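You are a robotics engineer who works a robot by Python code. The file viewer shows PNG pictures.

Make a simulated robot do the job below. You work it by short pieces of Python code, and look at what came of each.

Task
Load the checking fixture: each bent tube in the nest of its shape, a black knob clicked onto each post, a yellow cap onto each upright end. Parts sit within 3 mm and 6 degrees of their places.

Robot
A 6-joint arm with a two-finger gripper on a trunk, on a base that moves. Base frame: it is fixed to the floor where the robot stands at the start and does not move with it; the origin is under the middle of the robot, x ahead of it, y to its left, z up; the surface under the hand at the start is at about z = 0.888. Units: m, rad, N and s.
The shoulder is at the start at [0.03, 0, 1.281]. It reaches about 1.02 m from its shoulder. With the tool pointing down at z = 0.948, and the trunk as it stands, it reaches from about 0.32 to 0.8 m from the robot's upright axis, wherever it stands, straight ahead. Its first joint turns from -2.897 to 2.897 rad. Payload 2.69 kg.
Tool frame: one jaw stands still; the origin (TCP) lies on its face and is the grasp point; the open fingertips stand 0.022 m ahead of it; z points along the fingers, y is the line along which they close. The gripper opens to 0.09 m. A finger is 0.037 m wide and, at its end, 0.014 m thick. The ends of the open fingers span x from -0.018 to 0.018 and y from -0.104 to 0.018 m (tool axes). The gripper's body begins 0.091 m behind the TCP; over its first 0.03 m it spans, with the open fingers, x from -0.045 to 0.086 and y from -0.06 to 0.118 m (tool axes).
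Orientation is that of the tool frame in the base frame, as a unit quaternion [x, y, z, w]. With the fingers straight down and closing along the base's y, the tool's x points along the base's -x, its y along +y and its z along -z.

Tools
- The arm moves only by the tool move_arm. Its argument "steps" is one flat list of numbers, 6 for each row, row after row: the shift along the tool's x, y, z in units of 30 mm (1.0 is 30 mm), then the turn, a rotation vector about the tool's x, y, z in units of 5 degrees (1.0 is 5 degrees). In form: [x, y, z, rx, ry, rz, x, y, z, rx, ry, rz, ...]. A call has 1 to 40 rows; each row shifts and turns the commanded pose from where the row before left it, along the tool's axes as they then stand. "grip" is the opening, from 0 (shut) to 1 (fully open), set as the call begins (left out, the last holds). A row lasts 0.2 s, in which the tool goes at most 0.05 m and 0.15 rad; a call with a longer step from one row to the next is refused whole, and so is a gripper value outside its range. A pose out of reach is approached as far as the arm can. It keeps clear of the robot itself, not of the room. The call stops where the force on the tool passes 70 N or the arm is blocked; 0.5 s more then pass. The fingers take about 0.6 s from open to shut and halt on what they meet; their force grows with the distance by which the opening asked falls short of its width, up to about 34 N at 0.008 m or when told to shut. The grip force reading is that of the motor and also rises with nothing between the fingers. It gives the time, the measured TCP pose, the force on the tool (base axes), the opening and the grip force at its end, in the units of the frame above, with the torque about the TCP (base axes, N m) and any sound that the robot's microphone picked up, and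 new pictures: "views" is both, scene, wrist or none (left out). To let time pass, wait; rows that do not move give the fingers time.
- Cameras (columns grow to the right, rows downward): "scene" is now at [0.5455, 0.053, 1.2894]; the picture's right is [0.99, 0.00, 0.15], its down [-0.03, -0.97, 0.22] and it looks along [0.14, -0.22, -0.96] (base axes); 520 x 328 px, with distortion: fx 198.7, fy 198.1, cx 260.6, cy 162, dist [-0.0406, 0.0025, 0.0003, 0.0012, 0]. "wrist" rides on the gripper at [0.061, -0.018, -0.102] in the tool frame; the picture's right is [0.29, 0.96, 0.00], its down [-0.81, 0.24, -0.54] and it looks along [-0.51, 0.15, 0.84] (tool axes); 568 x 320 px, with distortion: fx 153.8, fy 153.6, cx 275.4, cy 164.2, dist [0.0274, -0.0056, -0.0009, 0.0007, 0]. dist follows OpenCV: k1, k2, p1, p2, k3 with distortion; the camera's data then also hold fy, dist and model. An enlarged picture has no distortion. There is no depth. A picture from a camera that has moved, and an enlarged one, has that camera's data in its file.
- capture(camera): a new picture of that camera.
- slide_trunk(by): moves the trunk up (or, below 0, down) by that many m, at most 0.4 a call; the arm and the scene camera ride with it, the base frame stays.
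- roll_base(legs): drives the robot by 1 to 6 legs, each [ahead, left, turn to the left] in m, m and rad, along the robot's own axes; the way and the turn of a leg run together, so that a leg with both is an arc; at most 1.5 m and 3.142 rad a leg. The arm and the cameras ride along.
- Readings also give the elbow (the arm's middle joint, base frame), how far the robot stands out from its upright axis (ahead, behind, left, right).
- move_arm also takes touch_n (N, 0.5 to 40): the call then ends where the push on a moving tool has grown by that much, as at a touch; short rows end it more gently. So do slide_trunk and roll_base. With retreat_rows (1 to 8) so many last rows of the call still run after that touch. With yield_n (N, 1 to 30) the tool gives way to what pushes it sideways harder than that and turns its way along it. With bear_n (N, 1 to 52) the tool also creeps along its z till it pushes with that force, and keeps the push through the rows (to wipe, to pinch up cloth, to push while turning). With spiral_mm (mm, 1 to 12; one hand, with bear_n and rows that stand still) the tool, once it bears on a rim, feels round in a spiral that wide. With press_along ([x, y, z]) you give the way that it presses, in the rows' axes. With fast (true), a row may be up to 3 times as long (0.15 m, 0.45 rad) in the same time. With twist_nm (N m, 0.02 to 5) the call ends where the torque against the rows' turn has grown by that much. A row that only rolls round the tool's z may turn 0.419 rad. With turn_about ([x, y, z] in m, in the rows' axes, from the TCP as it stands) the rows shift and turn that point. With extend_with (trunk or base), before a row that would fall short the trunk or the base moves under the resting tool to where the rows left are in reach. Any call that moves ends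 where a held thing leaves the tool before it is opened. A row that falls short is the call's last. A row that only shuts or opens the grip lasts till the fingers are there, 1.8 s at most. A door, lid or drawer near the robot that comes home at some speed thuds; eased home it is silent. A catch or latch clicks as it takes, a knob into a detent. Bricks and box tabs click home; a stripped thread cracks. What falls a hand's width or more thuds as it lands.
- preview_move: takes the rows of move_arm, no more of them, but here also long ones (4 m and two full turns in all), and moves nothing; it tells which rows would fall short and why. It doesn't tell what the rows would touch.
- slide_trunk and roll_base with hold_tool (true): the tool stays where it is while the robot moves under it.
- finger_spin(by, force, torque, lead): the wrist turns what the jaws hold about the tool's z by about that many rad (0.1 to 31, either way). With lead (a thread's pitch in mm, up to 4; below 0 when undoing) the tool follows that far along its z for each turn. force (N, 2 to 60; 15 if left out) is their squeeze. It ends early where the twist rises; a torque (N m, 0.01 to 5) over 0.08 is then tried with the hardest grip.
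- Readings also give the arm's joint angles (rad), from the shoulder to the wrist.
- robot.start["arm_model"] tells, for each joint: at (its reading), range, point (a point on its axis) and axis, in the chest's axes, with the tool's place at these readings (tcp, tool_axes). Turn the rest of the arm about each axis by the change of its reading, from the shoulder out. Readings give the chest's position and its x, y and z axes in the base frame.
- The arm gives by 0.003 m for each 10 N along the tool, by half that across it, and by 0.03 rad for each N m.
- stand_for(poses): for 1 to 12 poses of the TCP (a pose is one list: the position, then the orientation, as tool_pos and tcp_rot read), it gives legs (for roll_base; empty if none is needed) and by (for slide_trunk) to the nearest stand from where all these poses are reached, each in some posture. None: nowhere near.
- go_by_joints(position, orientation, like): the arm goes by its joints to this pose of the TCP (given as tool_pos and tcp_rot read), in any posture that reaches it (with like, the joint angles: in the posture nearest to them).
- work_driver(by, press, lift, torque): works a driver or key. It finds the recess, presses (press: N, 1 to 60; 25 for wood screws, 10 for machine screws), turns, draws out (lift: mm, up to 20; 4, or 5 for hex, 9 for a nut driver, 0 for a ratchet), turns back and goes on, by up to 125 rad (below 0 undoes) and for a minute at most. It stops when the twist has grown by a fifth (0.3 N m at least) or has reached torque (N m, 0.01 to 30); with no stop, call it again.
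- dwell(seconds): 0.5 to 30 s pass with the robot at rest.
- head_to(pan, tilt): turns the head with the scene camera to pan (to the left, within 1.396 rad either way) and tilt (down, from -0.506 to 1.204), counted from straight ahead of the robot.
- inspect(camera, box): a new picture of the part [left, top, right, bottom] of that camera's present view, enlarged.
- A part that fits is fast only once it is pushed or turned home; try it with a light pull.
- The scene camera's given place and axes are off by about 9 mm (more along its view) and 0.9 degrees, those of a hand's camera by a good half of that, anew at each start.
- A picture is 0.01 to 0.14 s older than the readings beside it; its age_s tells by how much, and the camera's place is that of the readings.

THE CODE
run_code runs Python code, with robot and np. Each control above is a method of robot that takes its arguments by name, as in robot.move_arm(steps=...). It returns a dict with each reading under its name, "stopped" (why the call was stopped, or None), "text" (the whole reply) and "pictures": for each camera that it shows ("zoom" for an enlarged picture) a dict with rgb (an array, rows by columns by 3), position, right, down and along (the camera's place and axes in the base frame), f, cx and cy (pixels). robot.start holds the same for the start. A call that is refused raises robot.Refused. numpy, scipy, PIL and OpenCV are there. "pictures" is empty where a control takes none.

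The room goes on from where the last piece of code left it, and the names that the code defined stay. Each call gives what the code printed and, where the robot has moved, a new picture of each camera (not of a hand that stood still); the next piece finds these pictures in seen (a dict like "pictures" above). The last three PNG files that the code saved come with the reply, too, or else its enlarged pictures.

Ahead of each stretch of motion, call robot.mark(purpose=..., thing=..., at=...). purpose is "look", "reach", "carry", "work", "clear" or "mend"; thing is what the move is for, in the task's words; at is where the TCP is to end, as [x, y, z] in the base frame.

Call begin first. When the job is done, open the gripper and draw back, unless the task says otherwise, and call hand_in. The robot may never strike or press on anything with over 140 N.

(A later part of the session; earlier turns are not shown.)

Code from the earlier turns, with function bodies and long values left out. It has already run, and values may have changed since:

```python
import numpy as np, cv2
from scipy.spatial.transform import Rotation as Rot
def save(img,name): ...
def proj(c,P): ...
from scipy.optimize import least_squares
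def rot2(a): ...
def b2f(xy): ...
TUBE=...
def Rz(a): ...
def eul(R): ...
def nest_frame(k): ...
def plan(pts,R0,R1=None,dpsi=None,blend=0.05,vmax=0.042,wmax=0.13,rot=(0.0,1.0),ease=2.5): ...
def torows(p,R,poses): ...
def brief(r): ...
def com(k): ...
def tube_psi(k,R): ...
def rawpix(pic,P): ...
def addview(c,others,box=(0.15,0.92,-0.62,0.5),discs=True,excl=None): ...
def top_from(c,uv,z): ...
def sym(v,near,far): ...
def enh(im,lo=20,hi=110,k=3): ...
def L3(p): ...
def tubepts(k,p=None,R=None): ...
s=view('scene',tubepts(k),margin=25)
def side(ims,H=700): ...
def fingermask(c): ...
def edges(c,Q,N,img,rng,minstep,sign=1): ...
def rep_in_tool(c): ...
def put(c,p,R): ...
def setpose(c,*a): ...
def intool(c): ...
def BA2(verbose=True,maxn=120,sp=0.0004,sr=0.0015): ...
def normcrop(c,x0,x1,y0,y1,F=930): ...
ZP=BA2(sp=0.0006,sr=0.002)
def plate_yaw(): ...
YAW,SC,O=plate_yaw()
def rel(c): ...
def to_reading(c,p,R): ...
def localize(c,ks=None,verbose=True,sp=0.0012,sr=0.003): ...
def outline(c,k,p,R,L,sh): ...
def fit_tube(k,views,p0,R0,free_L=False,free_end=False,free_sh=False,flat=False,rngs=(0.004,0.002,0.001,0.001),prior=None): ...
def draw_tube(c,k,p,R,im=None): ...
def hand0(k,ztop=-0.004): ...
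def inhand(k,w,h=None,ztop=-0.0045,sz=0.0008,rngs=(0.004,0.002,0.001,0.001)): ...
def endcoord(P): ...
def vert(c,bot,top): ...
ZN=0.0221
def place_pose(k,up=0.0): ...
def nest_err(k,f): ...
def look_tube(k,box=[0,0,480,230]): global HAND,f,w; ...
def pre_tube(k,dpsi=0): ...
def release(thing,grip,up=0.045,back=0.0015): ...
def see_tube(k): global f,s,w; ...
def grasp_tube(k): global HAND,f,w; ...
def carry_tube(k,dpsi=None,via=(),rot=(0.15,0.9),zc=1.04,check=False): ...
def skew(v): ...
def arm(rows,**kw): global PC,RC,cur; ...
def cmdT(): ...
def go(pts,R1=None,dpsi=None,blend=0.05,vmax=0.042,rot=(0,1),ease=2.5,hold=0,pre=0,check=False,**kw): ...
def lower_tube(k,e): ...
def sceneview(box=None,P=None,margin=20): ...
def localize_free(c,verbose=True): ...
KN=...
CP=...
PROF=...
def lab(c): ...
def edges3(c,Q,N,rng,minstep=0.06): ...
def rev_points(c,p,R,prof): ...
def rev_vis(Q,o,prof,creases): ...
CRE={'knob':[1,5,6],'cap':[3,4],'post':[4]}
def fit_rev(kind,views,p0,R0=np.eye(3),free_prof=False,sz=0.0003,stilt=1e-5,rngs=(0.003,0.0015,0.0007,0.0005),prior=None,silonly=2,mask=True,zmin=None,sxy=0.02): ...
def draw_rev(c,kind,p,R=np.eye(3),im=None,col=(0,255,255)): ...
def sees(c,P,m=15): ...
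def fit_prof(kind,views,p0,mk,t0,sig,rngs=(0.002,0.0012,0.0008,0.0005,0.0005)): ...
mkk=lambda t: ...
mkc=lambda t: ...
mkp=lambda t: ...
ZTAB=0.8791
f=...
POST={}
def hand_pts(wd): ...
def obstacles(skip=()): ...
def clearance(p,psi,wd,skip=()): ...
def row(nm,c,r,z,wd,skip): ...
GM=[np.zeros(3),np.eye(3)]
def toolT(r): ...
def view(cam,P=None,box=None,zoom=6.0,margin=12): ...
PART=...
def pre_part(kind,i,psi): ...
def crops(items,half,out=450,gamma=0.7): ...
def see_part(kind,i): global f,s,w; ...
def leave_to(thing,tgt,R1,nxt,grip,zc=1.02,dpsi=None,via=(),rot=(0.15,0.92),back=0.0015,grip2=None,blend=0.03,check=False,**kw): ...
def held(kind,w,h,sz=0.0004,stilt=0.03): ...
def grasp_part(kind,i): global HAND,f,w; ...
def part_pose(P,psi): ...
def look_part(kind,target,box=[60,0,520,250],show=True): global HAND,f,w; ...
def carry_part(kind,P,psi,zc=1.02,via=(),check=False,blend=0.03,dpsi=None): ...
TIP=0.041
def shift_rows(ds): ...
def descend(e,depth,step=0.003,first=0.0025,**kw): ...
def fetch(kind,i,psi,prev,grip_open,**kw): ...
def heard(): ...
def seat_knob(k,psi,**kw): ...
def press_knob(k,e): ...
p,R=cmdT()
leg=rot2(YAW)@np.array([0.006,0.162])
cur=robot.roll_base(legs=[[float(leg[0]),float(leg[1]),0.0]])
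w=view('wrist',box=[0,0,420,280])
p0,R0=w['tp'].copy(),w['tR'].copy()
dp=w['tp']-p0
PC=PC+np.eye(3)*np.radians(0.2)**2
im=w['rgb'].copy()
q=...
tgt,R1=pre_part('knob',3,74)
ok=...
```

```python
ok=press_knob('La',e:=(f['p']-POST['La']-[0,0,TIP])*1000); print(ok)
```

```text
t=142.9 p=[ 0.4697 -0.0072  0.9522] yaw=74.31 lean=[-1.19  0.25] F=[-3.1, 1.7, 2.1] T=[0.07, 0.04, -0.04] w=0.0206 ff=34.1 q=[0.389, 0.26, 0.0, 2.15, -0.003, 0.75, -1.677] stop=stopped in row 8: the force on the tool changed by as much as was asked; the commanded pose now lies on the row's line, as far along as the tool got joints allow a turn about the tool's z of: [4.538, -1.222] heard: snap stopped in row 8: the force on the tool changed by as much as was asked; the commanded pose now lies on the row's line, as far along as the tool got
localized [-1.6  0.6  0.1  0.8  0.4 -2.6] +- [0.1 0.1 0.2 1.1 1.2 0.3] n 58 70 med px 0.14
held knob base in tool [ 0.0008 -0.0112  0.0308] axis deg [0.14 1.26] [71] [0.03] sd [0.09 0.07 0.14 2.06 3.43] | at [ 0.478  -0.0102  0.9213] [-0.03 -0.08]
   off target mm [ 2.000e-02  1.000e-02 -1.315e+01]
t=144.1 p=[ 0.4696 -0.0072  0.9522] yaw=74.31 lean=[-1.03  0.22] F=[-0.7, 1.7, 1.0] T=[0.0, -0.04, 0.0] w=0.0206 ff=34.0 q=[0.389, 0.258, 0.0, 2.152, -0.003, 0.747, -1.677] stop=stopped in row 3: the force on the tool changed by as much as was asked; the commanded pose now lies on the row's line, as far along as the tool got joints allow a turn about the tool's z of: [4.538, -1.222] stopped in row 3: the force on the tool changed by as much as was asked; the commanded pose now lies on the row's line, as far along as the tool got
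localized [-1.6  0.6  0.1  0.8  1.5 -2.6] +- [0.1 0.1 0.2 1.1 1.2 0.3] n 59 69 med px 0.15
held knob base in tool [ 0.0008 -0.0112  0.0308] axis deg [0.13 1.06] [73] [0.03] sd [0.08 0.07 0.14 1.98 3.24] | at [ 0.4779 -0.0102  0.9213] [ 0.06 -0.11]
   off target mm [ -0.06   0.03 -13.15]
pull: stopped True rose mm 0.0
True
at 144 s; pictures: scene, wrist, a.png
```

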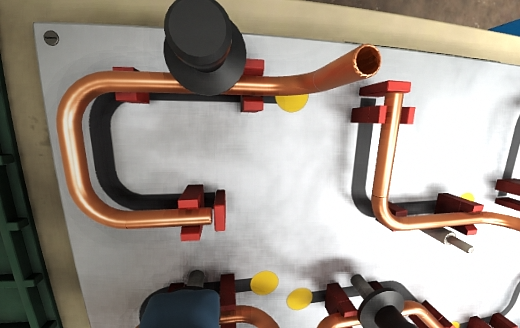

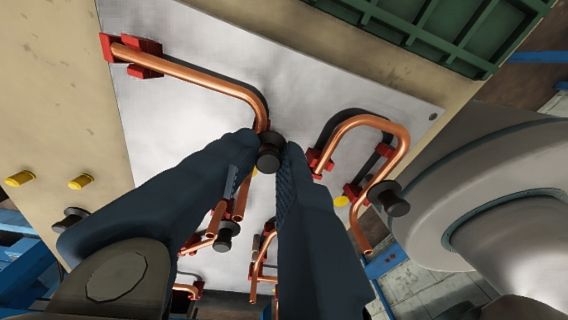

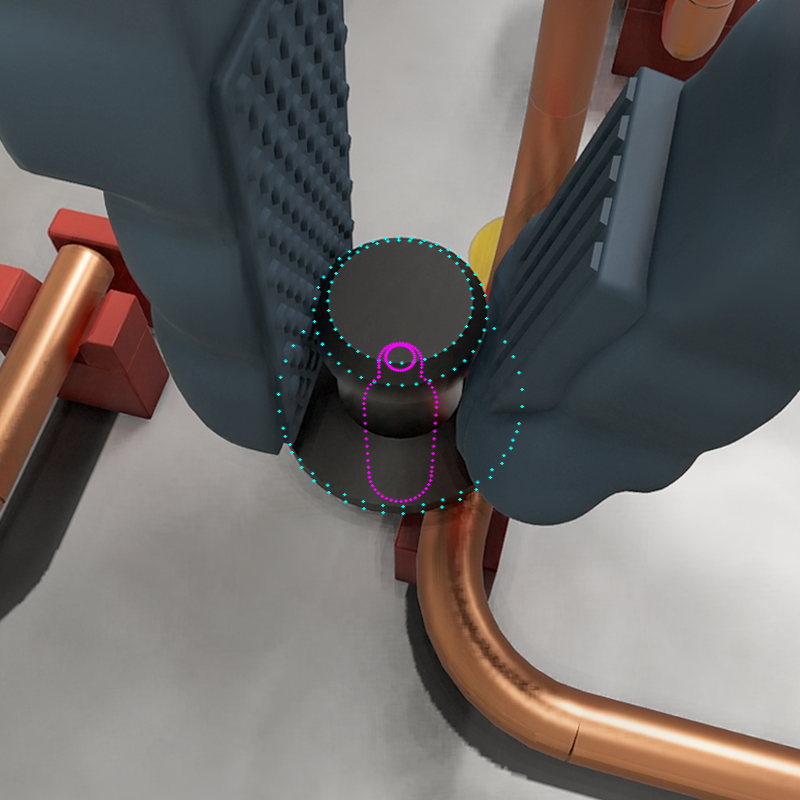

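```python
GM[0]=np.array([-0.0008,0,0.0003])
def seat_knob(k,psi,**kw):
    global e
    kw.setdefault('blend',[0.05,0.025]); T_=POST[k]+[0,0,TIP]
    carry_part('knob',T_+[0,0,0.005],psi,**kw)
    if cur['stopped']: return False
    e=look_part('knob',T_)
    if np.hypot(*e[:2])>5 or e[2]<2 or f['med'][0]>0.15: return False
    return press_knob(k,e)
ok=fetch('knob',4,80,'black knob',0.38) and seat_knob('Lb',82); print(ok)
```

```text
t=145.3 p=[ 0.4679 -0.0062  0.9528] yaw=74.31 lean=[-1.19  0.25] F=[-0.8, 1.5, 0.8] T=[0.01, -0.03, 0.0] w=0.0343 ff=0.0 q=[0.389, 0.26, 0.0, 2.152, -0.003, 0.75, -1.677] stop=None joints allow a turn about the tool's z of: [4.538, -1.222]
t=148.3 p=[0.7597 0.1359 0.9423] yaw=79.93 lean=[ 0.16 -0.01] F=[-0.4, -0.4, 0.1] T=[0.03, 0.01, -0.02] w=0.0343 ff=0.0 q=[0.026, 0.812, 0.0, 1.213, 0.002, 1.11, -1.421] stop=None joints allow a turn about the tool's z of: [4.363, -1.571]
   err mm [-0.3  2.   0.2] rot deg [-0.01 -0.16 -0.07] rows 13
knob 4 [0.7724 0.1319 0.8792] [128] [0.04] moved mm [-0.4  0.2  0.1] base in tool [ 0.0018 -0.013   0.0631]
t=149.7 p=[0.758  0.1328 0.9092] yaw=79.93 lean=[ 0.16 -0.01] F=[0.2, -0.4, 0.2] T=[0.01, 0.02, 0.02] w=0.0343 ff=0.2 q=[0.031, 0.845, 0.0, 1.244, 0.002, 1.045, -1.426] stop=None joints allow a turn about the tool's z of: [4.363, -1.571]
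   err mm [-1.6 -1.3 -1. ] rot deg [-0.01 -0.16 -0.12] rows 5
before closing: base in tool [-0.0017 -0.0132  0.0297] [105] [0.03]
t=150.5 p=[0.7593 0.1327 0.91  ] yaw=79.93 lean=[ 0.16 -0.01] F=[0.5, -0.5, -0.2] T=[0.02, -0.02, 0.01] w=0.0198 ff=34.1 q=[0.031, 0.846, 0.0, 1.241, 0.002, 1.049, -1.426] stop=None mean force: [-0.4, -0.07, 0.05] joints allow a turn about the tool's z of: [4.363, -1.571]
held knob base in tool [-0.0014 -0.0113  0.0296] axis deg [-0.16  1.87] [74] [0.03] sd [0.07 0.07 0.14 2.   2.95] | at [0.7708 0.1321 0.8804] [-1.97  0.49]
t=153.6 p=[0.4871 0.172  0.9684] yaw=82.14 lean=[-1.84  0.37] F=[0.1, 0.6, 0.0] T=[-0.03, 0.04, 0.01] w=0.0198 ff=33.9 q=[-0.042, 0.213, 0.0, 2.162, 0.01, 0.798, -1.395] stop=None joints allow a turn about the tool's z of: [4.363, -1.571]
   err mm [-0.9  0.8 -0.9] rot deg [-0.04  0.02  0.14] rows 13
localized [-0.1 -0.2  0.8 -0.2  0.4 -1.5] +- [0.1 0.1 0.  0.5 0.5 0.2] n 162 33 med px 0.28
held knob base in tool [-0.0015 -0.0113  0.0298] axis deg [-0.17  1.79] [69] [0.03] sd [0.09 0.07 0.14 1.97 3.44] | at [0.4974 0.1718 0.939 ] [0.12 0.05]
   off target mm [-1.05  0.62  4.62]
t=155.9 p=[0.4871 0.1712 0.9516] yaw=82.14 lean=[-1.76  0.45] F=[-4.3, -0.8, 1.9] T=[0.03, -0.03, -0.01] w=0.0198 ff=34.0 q=[-0.04, 0.246, 0.0, 2.175, 0.014, 0.75, -1.398] stop=stopped in row 8: the force on the tool changed by as much as was asked; the commanded pose now lies on the row's line, as far along as the tool got joints allow a turn about the tool's z of: [4.363, -1.571] heard: snap stopped in row 8: the force on the tool changed by as much as was asked; the commanded pose now lies on the row's line, as far along as the tool got
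localized [ 0.8 -0.1 -0.1 -0.4  2.  -0.9] +- [0.1 0.1 0.  0.6 0.4 0.2] n 150 30 med px 0.31
held knob base in tool [-0.0015 -0.0113  0.0299] axis deg [-0.14  1.8 ] [71] [0.02] sd [0.09 0.07 0.13 1.96 3.53] | at [0.4983 0.1713 0.9213] [ 0.11 -0.05]
   off target mm [ -0.15   0.05 -13.09]
t=157.1 p=[0.4871 0.1712 0.9516] yaw=82.14 lean=[-1.76  0.45] F=[-0.9, -0.7, 0.4] T=[0.06, 0.02, 0.03] w=0.0198 ff=33.9 q=[-0.04, 0.244, 0.0, 2.176, 0.012, 0.75, -1.398] stop=stopped in row 3: the force on the tool changed by as much as was asked; the commanded pose now lies on the row's line, as far along as the tool got joints allow a turn about the tool's z of: [4.363, -1.571] stopped in row 3: the force on the tool changed by as much as was asked; the commanded pose now lies on the row's line, as far along as the tool got
localized [ 0.8 -0.1 -0.  -0.8  1.5 -0.6] +- [0.1 0.1 0.  0.6 0.4 0.2] n 148 31 med px 0.31
held knob base in tool [-0.0015 -0.0113  0.0299] axis deg [-0.12  1.89] [73] [0.03] sd [0.08 0.07 0.13 1.98 3.25] | at [0.4983 0.1713 0.9213] [-0.02 -0.02]
   off target mm [ -0.11   0.06 -13.11]
pull: stopped True rose mm -0.02
True
at 157 s; pictures: scene, wrist, a.png
```

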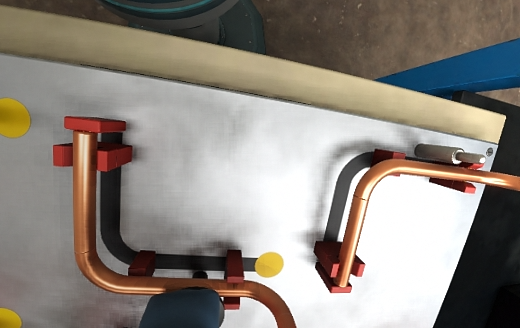

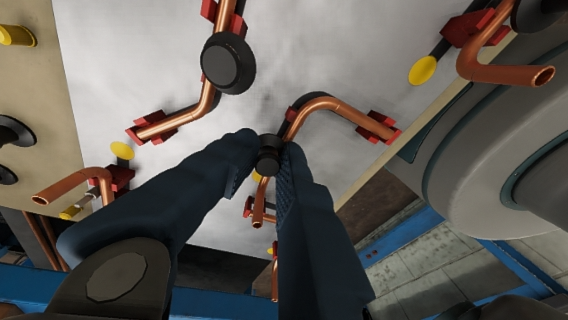

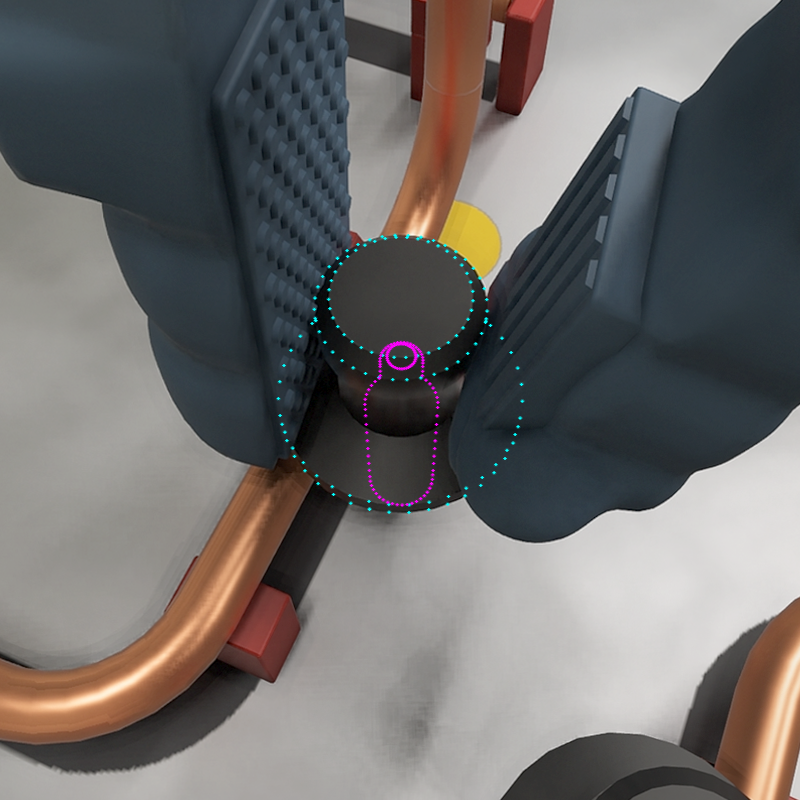

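```python
ok=fetch('knob',5,76,'black knob',0.38) and seat_knob('Lc',74); print(ok)
```

```text
t=157.9 p=[0.4866 0.1712 0.9516] yaw=82.14 lean=[-1.76  0.45] F=[-1.1, -0.9, 0.3] T=[0.01, -0.02, -0.01] w=0.034 ff=0.1 q=[-0.04, 0.244, 0.0, 2.176, 0.014, 0.752, -1.398] stop=None joints allow a turn about the tool's z of: [4.363, -1.571]
t=161.5 p=[0.755  0.2138 0.9438] yaw=75.94 lean=[-0.39  0.13] F=[0.2, 0.2, 0.3] T=[-0.01, -0.02, 0.0] w=0.034 ff=0.0 q=[-0.089, 0.81, 0.0, 1.213, 0.0, 1.119, -1.232] stop=None joints allow a turn about the tool's z of: [4.189, -1.745]
   err mm [0.7 0.6 1.5] rot deg [ 0.13  0.39 -0.06] rows 12
knob 5 [0.7662 0.2114 0.8794] [127] [0.03] moved mm [-0.6  1.3  0.1] base in tool [-0.0003 -0.0119  0.0643]
t=162.9 p=[0.7531 0.2136 0.9107] yaw=75.78 lean=[-0.41 -0.03] F=[0.5, -0.1, -0.6] T=[0.02, 0.0, -0.04] w=0.034 ff=0.0 q=[-0.089, 0.843, 0.0, 1.246, 0.0, 1.054, -1.232] stop=None joints allow a turn about the tool's z of: [4.189, -1.745]
   err mm [-0.6 -0.9  0.3] rot deg [-0.03  0.41 -0.23] rows 5
before closing: base in tool [-0.0005 -0.0132  0.0299] [107] [0.03]
t=163.6 p=[0.753  0.2137 0.9112] yaw=75.87 lean=[ 0.14 -0.18] F=[-0.3, 0.6, -0.3] T=[-0.01, 0.05, -0.01] w=0.0198 ff=33.3 q=[-0.091, 0.84, 0.0, 1.255, -0.003, 1.042, -1.229] stop=None mean force: [0.06, 0.14, -0.09] joints allow a turn about the tool's z of: [4.189, -1.745]
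held knob base in tool [ 0.0002 -0.0113  0.0293] axis deg [0.12 1.6 ] [79] [0.03] sd [0.08 0.06 0.13 1.97 3.2 ] | at [0.764  0.2107 0.8819] [-1.72  0.45]
t=167.2 p=[0.4237 0.3551 0.9655] yaw=73.74 lean=[-1.67  0.32] F=[0.2, -0.3, 0.7] T=[0.02, 0.01, -0.05] w=0.0198 ff=34.0 q=[-0.524, 0.201, 0.0, 2.19, 0.024, 0.771, -0.778] stop=None joints allow a turn about the tool's z of: [3.665, -2.094]
   err mm [ 1.5 -0.  -3.5] rot deg [-0.01  0.1  -0.26] rows 15
localized [ 1.   0.9  0.6 -0.2 -1.1  2.4] +- [0.5 0.6 0.4 2.9 2.5 2.4] n 2 13 med px 0.27
held knob base in tool [ 0.0001 -0.0112  0.0293] axis deg [0.2  1.36] [75] [0.03] sd [0.08 0.07 0.13 2.05 3.03] | at [0.4346 0.3529 0.9364] [ 0.25 -0.12]
   off target mm [2.37 0.9  2.02]
t=169.0 p=[0.4211 0.3548 0.9509] yaw=73.99 lean=[-1.35  0.27] F=[2.1, 2.9, 5.8] T=[0.03, -0.08, 0.04] w=0.0198 ff=33.3 q=[-0.524, 0.218, 0.0, 2.218, 0.026, 0.721, -0.78] stop=None joints allow a turn about the tool's z of: [3.665, -2.094] heard: snap
localized [ 0.9 -0.1 -0.1 -0.  -0.3 -0. ] +- [0.2 0.4 0.4 2.9 2.7 2.8] n 16 3 med px 0.33
held knob base in tool [ 0.     -0.0112  0.0293] axis deg [0.32 1.35] [74] [0.03] sd [0.09 0.07 0.13 2.1  3.36] | at [0.4321 0.3517 0.9212] [-0.05 -0.21]
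   off target mm [ -0.13  -0.32 -13.19]
t=170.5 p=[0.4211 0.3548 0.9509] yaw=73.90 lean=[-1.35  0.27] F=[1.1, -0.2, 0.4] T=[0.01, -0.05, 0.03] w=0.0198 ff=33.9 q=[-0.525, 0.22, 0.0, 2.217, 0.024, 0.724, -0.78] stop=stopped in row 4: the force on the tool changed by as much as was asked; the commanded pose now lies on the row's line, as far along as the tool got joints allow a turn about the tool's z of: [3.665, -2.094] stopped in row 4: the force on the tool changed by as much as was asked; the commanded pose now lies on the row's line, as far along as the tool got
localized [ 0.8  0.1 -0.2  0.1 -0.1  0.1] +- [0.2 0.4 0.4 2.9 2.8 2.9] n 16 2 med px 0.5
held knob base in tool [ 0.     -0.0112  0.0293] axis deg [0.34 1.39] [74] [0.03] sd [0.09 0.07 0.13 2.11 3.4 ] | at [0.432  0.3519 0.9211] [-0.09 -0.22]
   off target mm [ -0.19  -0.17 -13.3 ]
pull: stopped True rose mm -0.11
True
at 171 s; pictures: scene, wrist, a.png
```

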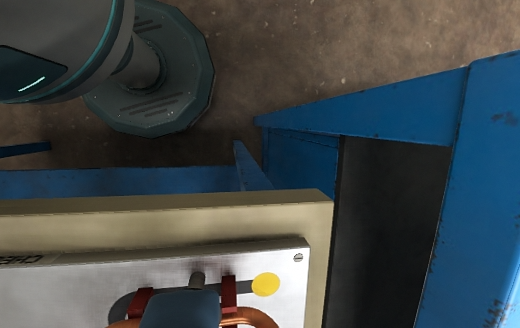

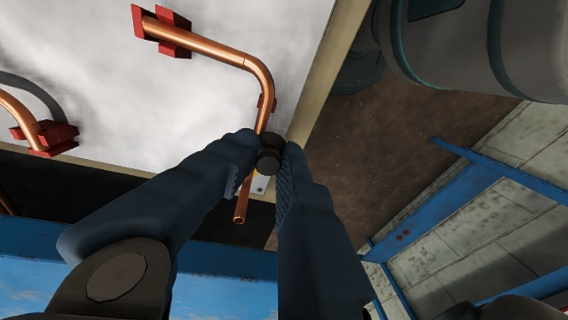

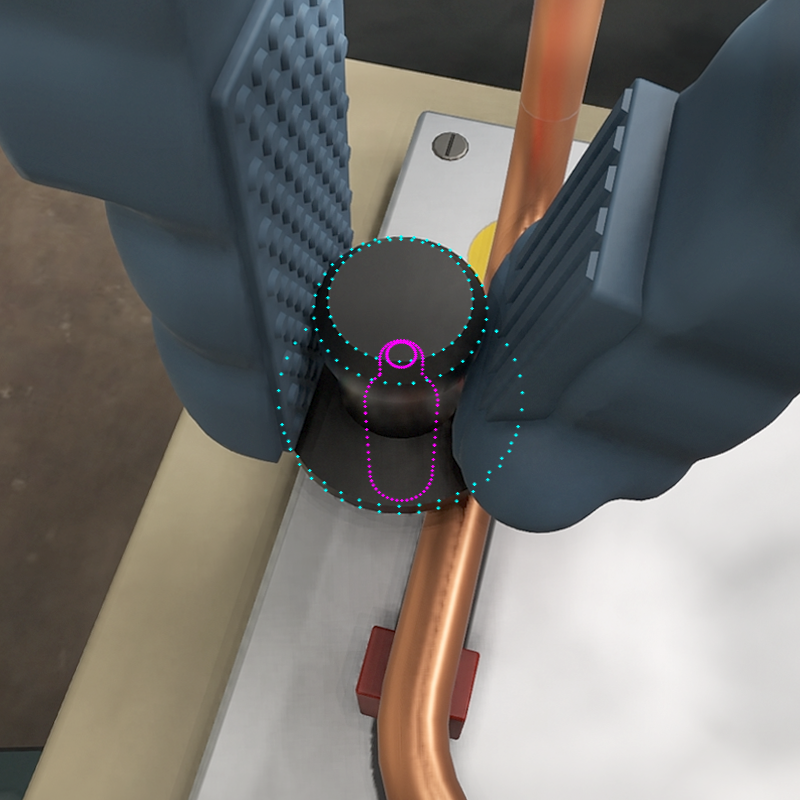

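```python
def seat_knob(k,psi,**kw):
    global e
    kw.setdefault('blend',[0.05,0.025]); T_=POST[k]+[0,0,TIP]
    carry_part('knob',T_+[0,0,0.0065],psi,**kw)
    if cur['stopped']: return False
    e=look_part('knob',T_,box=[0,0,568,270])
    if np.hypot(*e[:2])>5 or e[2]<2 or f['med'][0]>0.15: return False
    return press_knob(k,e)
ok=fetch('knob',6,76,'black knob',0.38) and seat_knob('Z',68); print(ok)
```

```text
t=171.8 p=[0.4197 0.3541 0.9519] yaw=73.90 lean=[-1.35  0.27] F=[0.6, 0.6, -0.6] T=[-0.01, -0.04, -0.01] w=0.0341 ff=0.0 q=[-0.525, 0.216, 0.0, 2.218, 0.024, 0.724, -0.778] stop=None joints allow a turn about the tool's z of: [3.665, -2.094]
t=175.2 p=[0.8111 0.2778 0.94  ] yaw=76.10 lean=[-0.5 -0.1] F=[-0.3, -0.1, -0.6] T=[0.0, -0.02, 0.03] w=0.0341 ff=0.1 q=[-0.168, 1.025, 0.0, 0.805, 0.002, 1.316, -1.157] stop=None joints allow a turn about the tool's z of: [4.014, -1.745]
   err mm [ 1.   1.2 -2.3] rot deg [-0.1  0.5  0.1] rows 15
knob 6 [0.8218 0.2743 0.88  ] [123] [0.04] moved mm [-0.8  0.8  0.7] base in tool [ 0.0006 -0.0117  0.0599]
t=176.5 p=[0.8089 0.2773 0.9117] yaw=75.94 lean=[-0.02 -0.16] F=[0.2, 0.6, 0.7] T=[-0.01, 0.0, 0.01] w=0.0341 ff=0.1 q=[-0.168, 1.031, 0.0, 0.871, -0.002, 1.236, -1.155] stop=None joints allow a turn about the tool's z of: [4.014, -1.745]
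   err mm [-0.4 -0.1  0.7] rot deg [-0.16  0.02 -0.11] rows 5
before closing: base in tool [-0.0004 -0.0136  0.0314] [109] [0.03]
t=177.3 p=[0.8084 0.2764 0.9122] yaw=75.94 lean=[-0.11 -0.23] F=[0.9, -0.3, 0.2] T=[-0.02, 0.01, -0.02] w=0.0203 ff=33.9 q=[-0.168, 1.033, 0.0, 0.866, -0.002, 1.241, -1.155] stop=None mean force: [0.14, -0.26, 0.16] joints allow a turn about the tool's z of: [4.014, -1.745]
held knob base in tool [-0.0004 -0.0114  0.0314] axis deg [0.31 1.64] [75] [0.03] sd [0.08 0.06 0.14 2.1  2.99] | at [0.8195 0.2739 0.8808] [-1.55  0.33]
t=179.7 p=[0.6697 0.2589 0.9726] yaw=67.73 lean=[-1.65  0.41] F=[-0.1, -0.4, -0.2] T=[-0.01, 0.01, 0.01] w=0.0203 ff=33.8 q=[-0.171, 0.599, 0.0, 1.522, 0.014, 1.045, -1.016] stop=None joints allow a turn about the tool's z of: [4.014, -1.92]
   err mm [0.8 1.  0. ] rot deg [ 0.07  0.02 -0.27] rows 9
localized [-0.8 -0.7  0.6  0.5 -1.2  1.5] +- [0.1 0.1 0.3 0.6 1.5 0.2] n 161 31 med px 0.4
held knob base in tool [-0.0004 -0.0114  0.0315] axis deg [0.24 1.67] [72] [0.03] sd [0.07 0.07 0.14 2.12 3.01] | at [0.6787 0.2546 0.9414] [-0.05 -0.02]
   off target mm [0.01 0.37 7.03]
t=182.2 p=[0.668  0.2572 0.9532] yaw=67.73 lean=[-1.65  0.41] F=[-3.7, 1.3, -0.3] T=[0.01, -0.04, 0.0] w=0.0203 ff=34.4 q=[-0.171, 0.621, 0.0, 1.539, 0.016, 1.005, -1.018] stop=stopped in row 9: the force on the tool changed by as much as was asked; the commanded pose now lies on the row's line, as far along as the tool got joints allow a turn about the tool's z of: [4.014, -1.92] heard: snap stopped in row 9: the force on the tool changed by as much as was asked; the commanded pose now lies on the row's line, as far along as the tool got
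localized [ 0.9  0.7  0.3  0.5 -0.9  1.6] +- [0.1 0.1 0.3 0.5 1.3 0.2] n 163 25 med px 0.35
held knob base in tool [-0.0005 -0.0113  0.0316] axis deg [0.37 1.56] [76] [0.03] sd [0.07 0.07 0.13 2.06 2.86] | at [0.6787 0.2543 0.9216] [ 0.02 -0.18]
   off target mm [ -0.07   0.11 -12.81]
t=183.4 p=[0.668  0.2572 0.9532] yaw=67.73 lean=[-1.65  0.41] F=[-3.1, 0.6, 1.6] T=[-0.02, -0.01, -0.03] w=0.0203 ff=33.5 q=[-0.171, 0.621, 0.0, 1.541, 0.014, 1.004, -1.018] stop=stopped in row 4: the force on the tool changed by as much as was asked; the commanded pose now lies on the row's line, as far along as the tool got joints allow a turn about the tool's z of: [4.014, -1.92] stopped in row 4: the force on the tool changed by as much as was asked; the commanded pose now lies on the row's line, as far along as the tool got
localized [ 0.9  0.7  0.3  0.3 -1.3  1.6] +- [0.1 0.1 0.3 0.5 1.3 0.2] n 163 28 med px 0.34
held knob base in tool [-0.0005 -0.0113  0.0316] axis deg [0.35 1.44] [74] [0.03] sd [0.08 0.07 0.13 2.08 2.98] | at [0.6786 0.2543 0.9216] [ 0.11 -0.2 ]
   off target mm [ -0.12   0.1  -12.78]
pull: stopped True rose mm 0.03
True
at 183 s; pictures: scene, wrist, a.png
```

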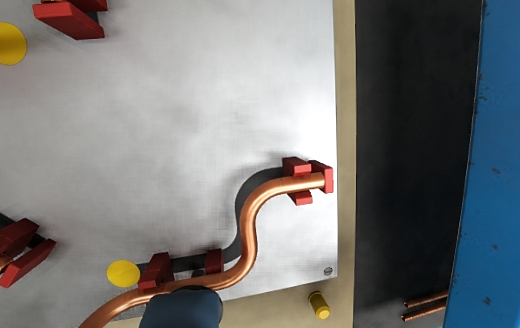

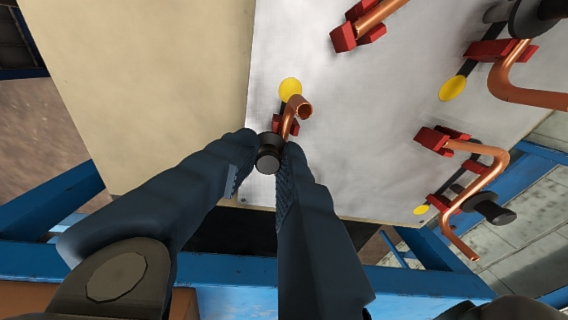

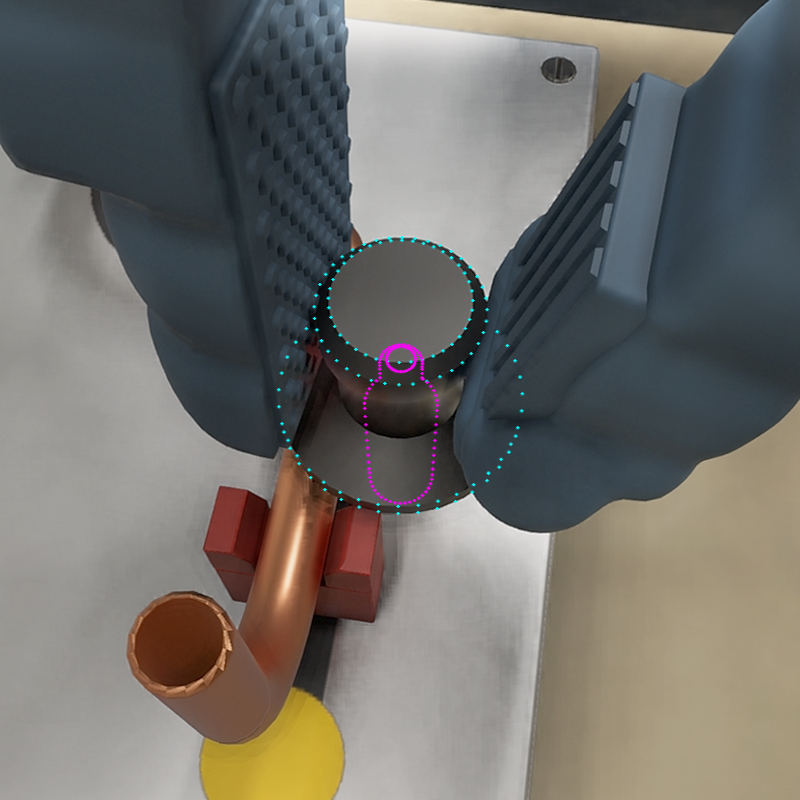

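```python
PART['cap']['zb']=0.0275; PART['cap']['grip']=0.26
def tube_in_nest(k,views,verbose=True):
    q,Q=nest_frame(k); p0,R0=TUBE[k].get('np',q+[0,0,ZN]),TUBE[k].get('nR',Q)
    f=fit_tube(k,views,p0,R0,flat=True,rngs=(0.002,0.001,0.001),prior=lambda p,R:np.r_[(p[2]-ZP-ZN)/0.0003,(p[:2]-q[:2])/0.002,Rot.from_matrix(R@Q.T).as_rotvec()[2]/0.012])
    if verbose: print(k,'off nest mm',((f['p']-q-[0,0,ZN])*1000).round(2),eul(f['R']@Q.T),f['n'],f['rim'],f['med'],'sd',(f['sd'][:3]*1000).round(2))
    return f
w=localize(view('wrist',box=[100,0,568,300]))
for k in ('Z','Lc'):
    f=tube_in_nest(k,[w]); TUBE[k]['np'],TUBE[k]['nR']=f['p'],f['R']
tgt,R1=pre_part('cap',6,74)
leave_to('black knob',tgt,R1,'yellow cap',0.38,grip2=0.3,blend=[0.025,0.04],zc=1.01,check=True)
```

```text
localized [ 0.8  0.7  0.2  0.2 -1.4  1.4] +- [0.1 0.1 0.3 0.5 1.4 0.2] n 165 28 med px 0.43
Z off nest mm [0.39 1.32 0.05] [-0.    0.    0.45] [26] [(14, 0)] [0.13] sd [0.11 0.13 0.29]
Lc off nest mm [-0.97 -1.38  0.68] [ 0.   -0.    1.02] [95] [(14, 0)] [0.09] sd [0.27 0.23 0.16]
8 rows; preview: every row is in reach
at 183 s; pictures: scene, wrist, 2111_zoom.png, 2112_zoom.png, 2113_zoom.png
```

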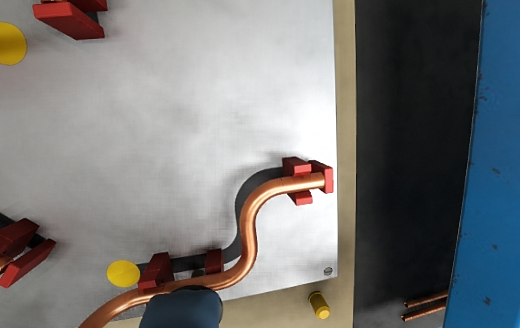

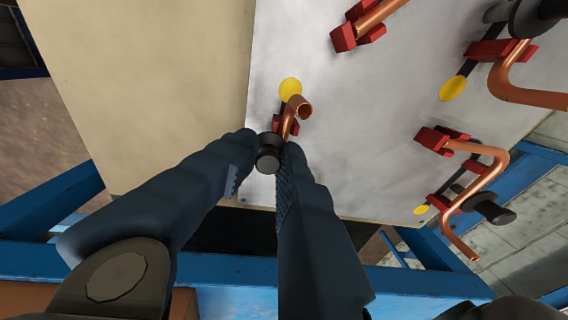

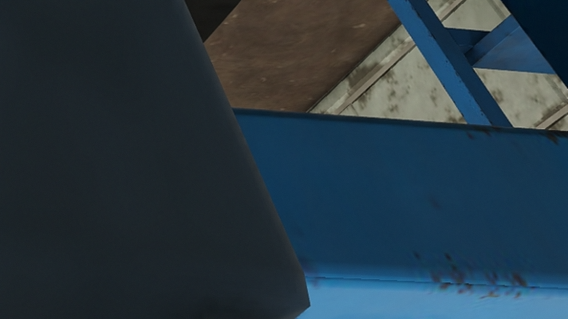

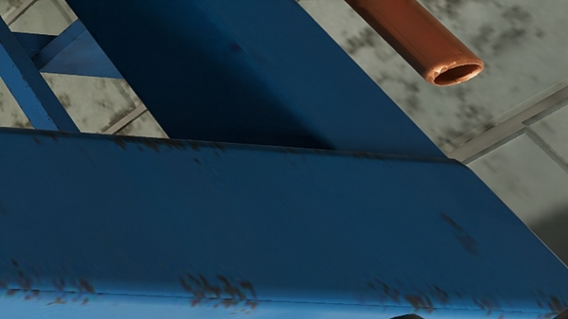

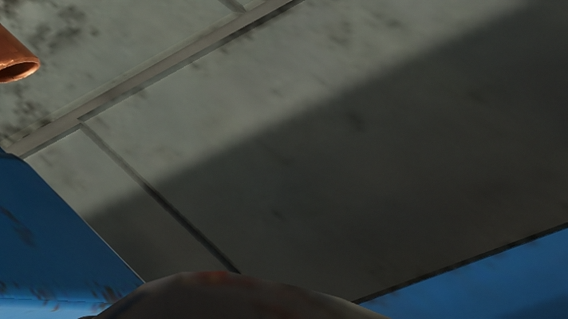

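```python
leave_to('black knob',tgt,R1,'yellow cap',0.38,grip2=0.3,blend=[0.025,0.04],zc=1.01)
ok=cur['stopped'] is None and see_part('cap',6); print(ok,cur['stands out'])
```

```text
t=184.2 p=[0.6667 0.2586 0.9536] yaw=67.72 lean=[-1.75  0.34] F=[-0.4, 0.6, 0.6] T=[0.0, 0.0, -0.01] w=0.0345 ff=0.1 q=[-0.171, 0.62, 0.0, 1.541, 0.014, 1.005, -1.016] stop=None joints allow a turn about the tool's z of: [4.014, -1.92]
t=186.3 p=[0.7534 0.3307 0.9321] yaw=73.90 lean=[-0.09 -0.07] F=[-0.3, 0.1, 0.3] T=[0.01, -0.04, 0.02] w=0.0273 ff=0.1 q=[-0.257, 0.873, 0.0, 1.126, -0.002, 1.143, -1.028] stop=None joints allow a turn about the tool's z of: [4.014, -1.92]
   err mm [0.2 0.1 0. ] rot deg [-0.07  0.09 -0.1 ] rows 8
cap 6 [0.7598 0.3291 0.8811] [133] [0.07] moved mm [-1.2  0.7  2. ] base in tool [-0.0003 -0.0066  0.051 ]
True [0.769, 0.27, 0.27, 0.27]
at 186 s; pictures: scene, wrist, a.png
```

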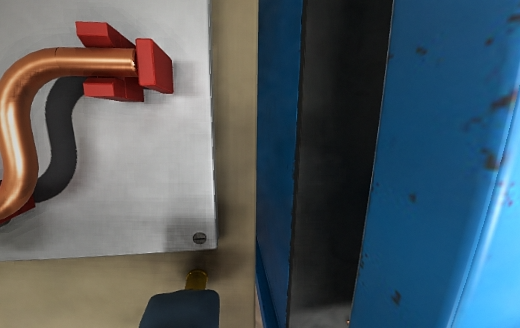

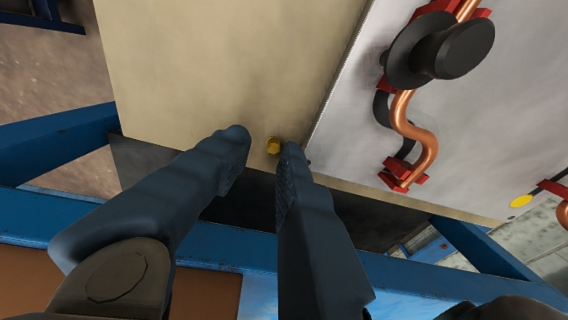

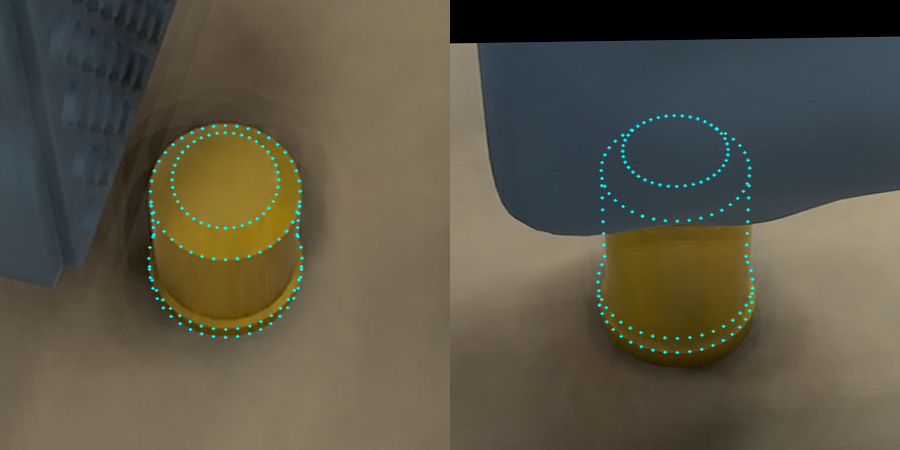

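```python
w=localize(view('wrist',box=[200,0,568,260])); wc=w
for vs_ in ([w],[w,s]):
    f=fit_rev('cap',vs_,CP[6],sz=0.00005,rngs=(0.002,0.001,0.0007,0.0005)); print(f['p'].round(4),f['n'],f['med'],((f['p']-w['tp'])@w['tR']).round(4))
def fit_prof2(views,p0,t0):
    mk=lambda t:np.array([(t[0],0),(t[0],t[1]),(t[2],t[1]+0.0005),(t[2],t[3]),(t[4],t[5])])
    x=np.r_[np.zeros(2),np.array(t0)/1000]; xi=x.copy(); sg=np.r_[0.01,0.01,0.0003,0.0001,0.0003,0.0001,0.0003,0.0001]
    for rng in (0.0007,0.0005,0.0005):
        p=p0+np.r_[x[:2],0]; pr=mk(x[2:]); E=[]
        for c in views:
            Q,Tn,o=rev_points(c,p,np.eye(3),pr); sil,cr=rev_vis(Q,o,pr,CRE['cap']); idx=np.where((sil|cr)&~np.isnan(Tn[:,0]))[0]; q=Q[idx]+p; N=np.cross(Tn[idx],q-c['position']); N/=np.linalg.norm(N,axis=1,keepdims=True)
            e,nn,pm,ok=edges3(c,q,N,rng); E.append((idx[ok],e[ok],nn[ok],pm[ok]))
        def res(x):
            p=p0+np.r_[x[:2],0]; pr=mk(x[2:]); o=np.concatenate([((proj(c,rev_points(c,p,np.eye(3),pr)[0][idx]+p)-e)*nn).sum(1)/pm for c,(idx,e,nn,pm) in zip(views,E)])/(rng*300)
            return np.r_[np.sign(o)*np.sqrt(np.log1p(o**2)),(x-xi)/sg]
        x=least_squares(res,x,x_scale=1e-3).x
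    return p0+np.r_[x[:2],0],x[2:],mk(x[2:])
P,t,pr=fit_prof2([w],np.r_[f['p'][:2],ZTAB],[7.1,1.9,6.4,15.8,4.5,18.0]); print(P,(t*1000).round(2))
PROF['cap']=pr
f=fit_rev('cap',[w],P,sz=0.003,rngs=(0.001,0.0007,0.0005)); print('free depth',f['p'].round(4),f['sd']*1000)
f=fit_rev('cap',[w],P,sz=0.0001,rngs=(0.001,0.0007,0.0005))
save(np.hstack(crops([(c,'cap',f['p'],np.eye(3)) for c in (w,s)],0.014,out=600)),'a.png')
```

```text
localized [ 1.7 -1.1 -0.2 -0.5  2.2  0.1] +- [0.4 0.2 0.7 1.5 1.7 0.3] n 60 27 med px 0.32
[0.7614 0.3288 0.8791] [136] [0.1] [-0.0011 -0.0065  0.0528]
[0.7614 0.3287 0.8791] [135, 47] [0.09, 0.27] [-0.001  -0.0064  0.0528]
[0.76139661 0.32885819 0.8791    ] [ 7.2   1.81  6.57 15.84  4.57 17.97]
free depth [0.7614 0.3289 0.8791] [0.01425011 0.10037988 0.21532097 0.00999994 0.00999988]
at 186 s; pictures: a.png
```

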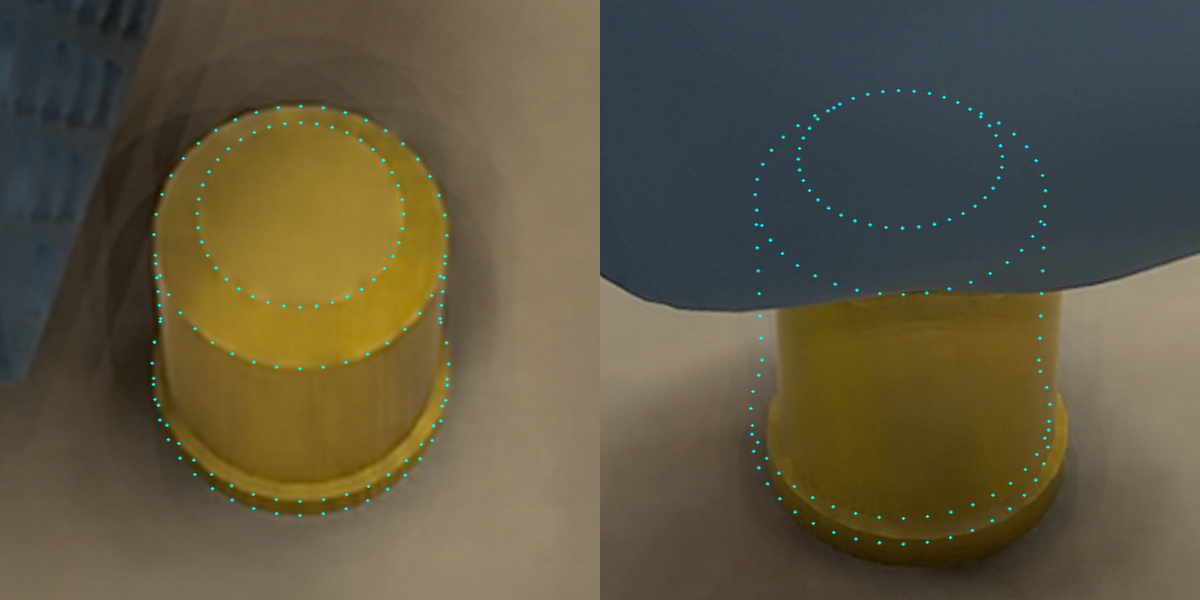

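```python
PART['cap']['r']=0.0065
p,R=toolT(cur); f['p']=p+R@((f['p']-w['tp'])@w['tR'])
print(grasp_part('cap',6))
```

```text
t=187.4 p=[0.7525 0.3338 0.9081] yaw=73.90 lean=[-0.02 -0.16] F=[0.4, -0.3, 0.3] T=[0.04, 0.01, 0.04] w=0.0273 ff=0.1 q=[-0.26, 0.899, 0.0, 1.147, -0.003, 1.094, -1.025] stop=None joints allow a turn about the tool's z of: [4.014, -1.92]
   err mm [0.6 1.6 1.3] rot deg [-0.16  0.02 -0.09] rows 4
before closing: base in tool [ 0.0011 -0.0081  0.0279] [130] [0.04]
t=188.2 p=[0.7529 0.3321 0.9056] yaw=73.90 lean=[-0.11 -0.23] F=[0.2, 0.3, -0.2] T=[0.0, 0.01, -0.01] w=0.0 ff=24.1 q=[-0.26, 0.899, 0.0, 1.148, -0.003, 1.094, -1.025] stop=None mean force: [-0.01, -0.24, 0.95] joints allow a turn about the tool's z of: [4.014, -1.92]
held cap base in tool [ 0.0011 -0.0063  0.0279] axis deg [0.25 0.05] [0] [None] sd [20.  20.   0.4 30.  30. ] | at [0.7586 0.3292 0.8777] [0. 0.]
False
at 188 s; pictures: scene, wrist, a.png
```

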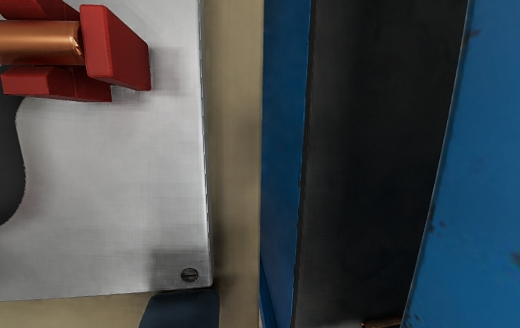

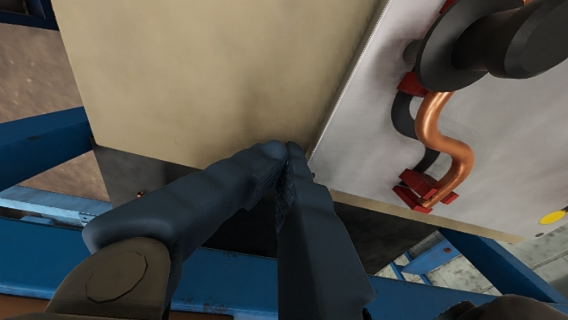

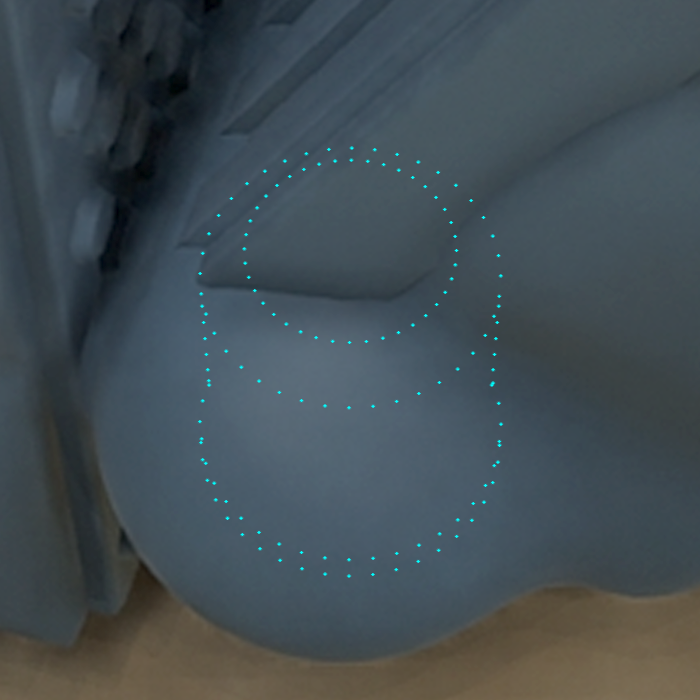

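```python
print(cur['text'])
w=view('wrist',box=[0,0,568,320],zoom=3); s=view('scene',box=[0,0,520,328],zoom=3)
save((255*(w['rgb']/255.)**0.7).astype(np.uint8),'a.png'); save((255*(s['rgb']/255.)**0.7).astype(np.uint8),'b.png')
```

```text
t: 188.2
tool_pos: [0.7537, 0.3321, 0.9053]
tcp_rot: [-0.601, 0.799, -0.001, -0.002]
contact_force: [0.2, 0.3, -0.2]
mean force: [-0.01, -0.24, 0.95]
wrist_torque: [0.0, 0.01, -0.01]
grip_width: 0.0
finger_force: 24.1
joint angles: [-0.26, 0.899, 0.0, 1.148, -0.003, 1.094, -1.025]
elbow: [0.4077, 0.2403, 1.2851]
joints allow a turn about the tool's z of: [4.014, -1.92]
trunk travel left (down, up): [-0.131, 0.409]
robot x, y, heading: [0.0486, 0.1537, -0.0]
stands out: [0.768, 0.27, 0.27, 0.27]
chest position: [0.0552, 0.1513, 1.0619]
chest axes: [[1.0, 0.0037, -0.004], [-0.0037, 1.0, -0.001], [0.004, 0.001, 1.0]]
head pan, tilt: [-0.15, 0.223]
at 188 s; pictures: a.png, b.png
```

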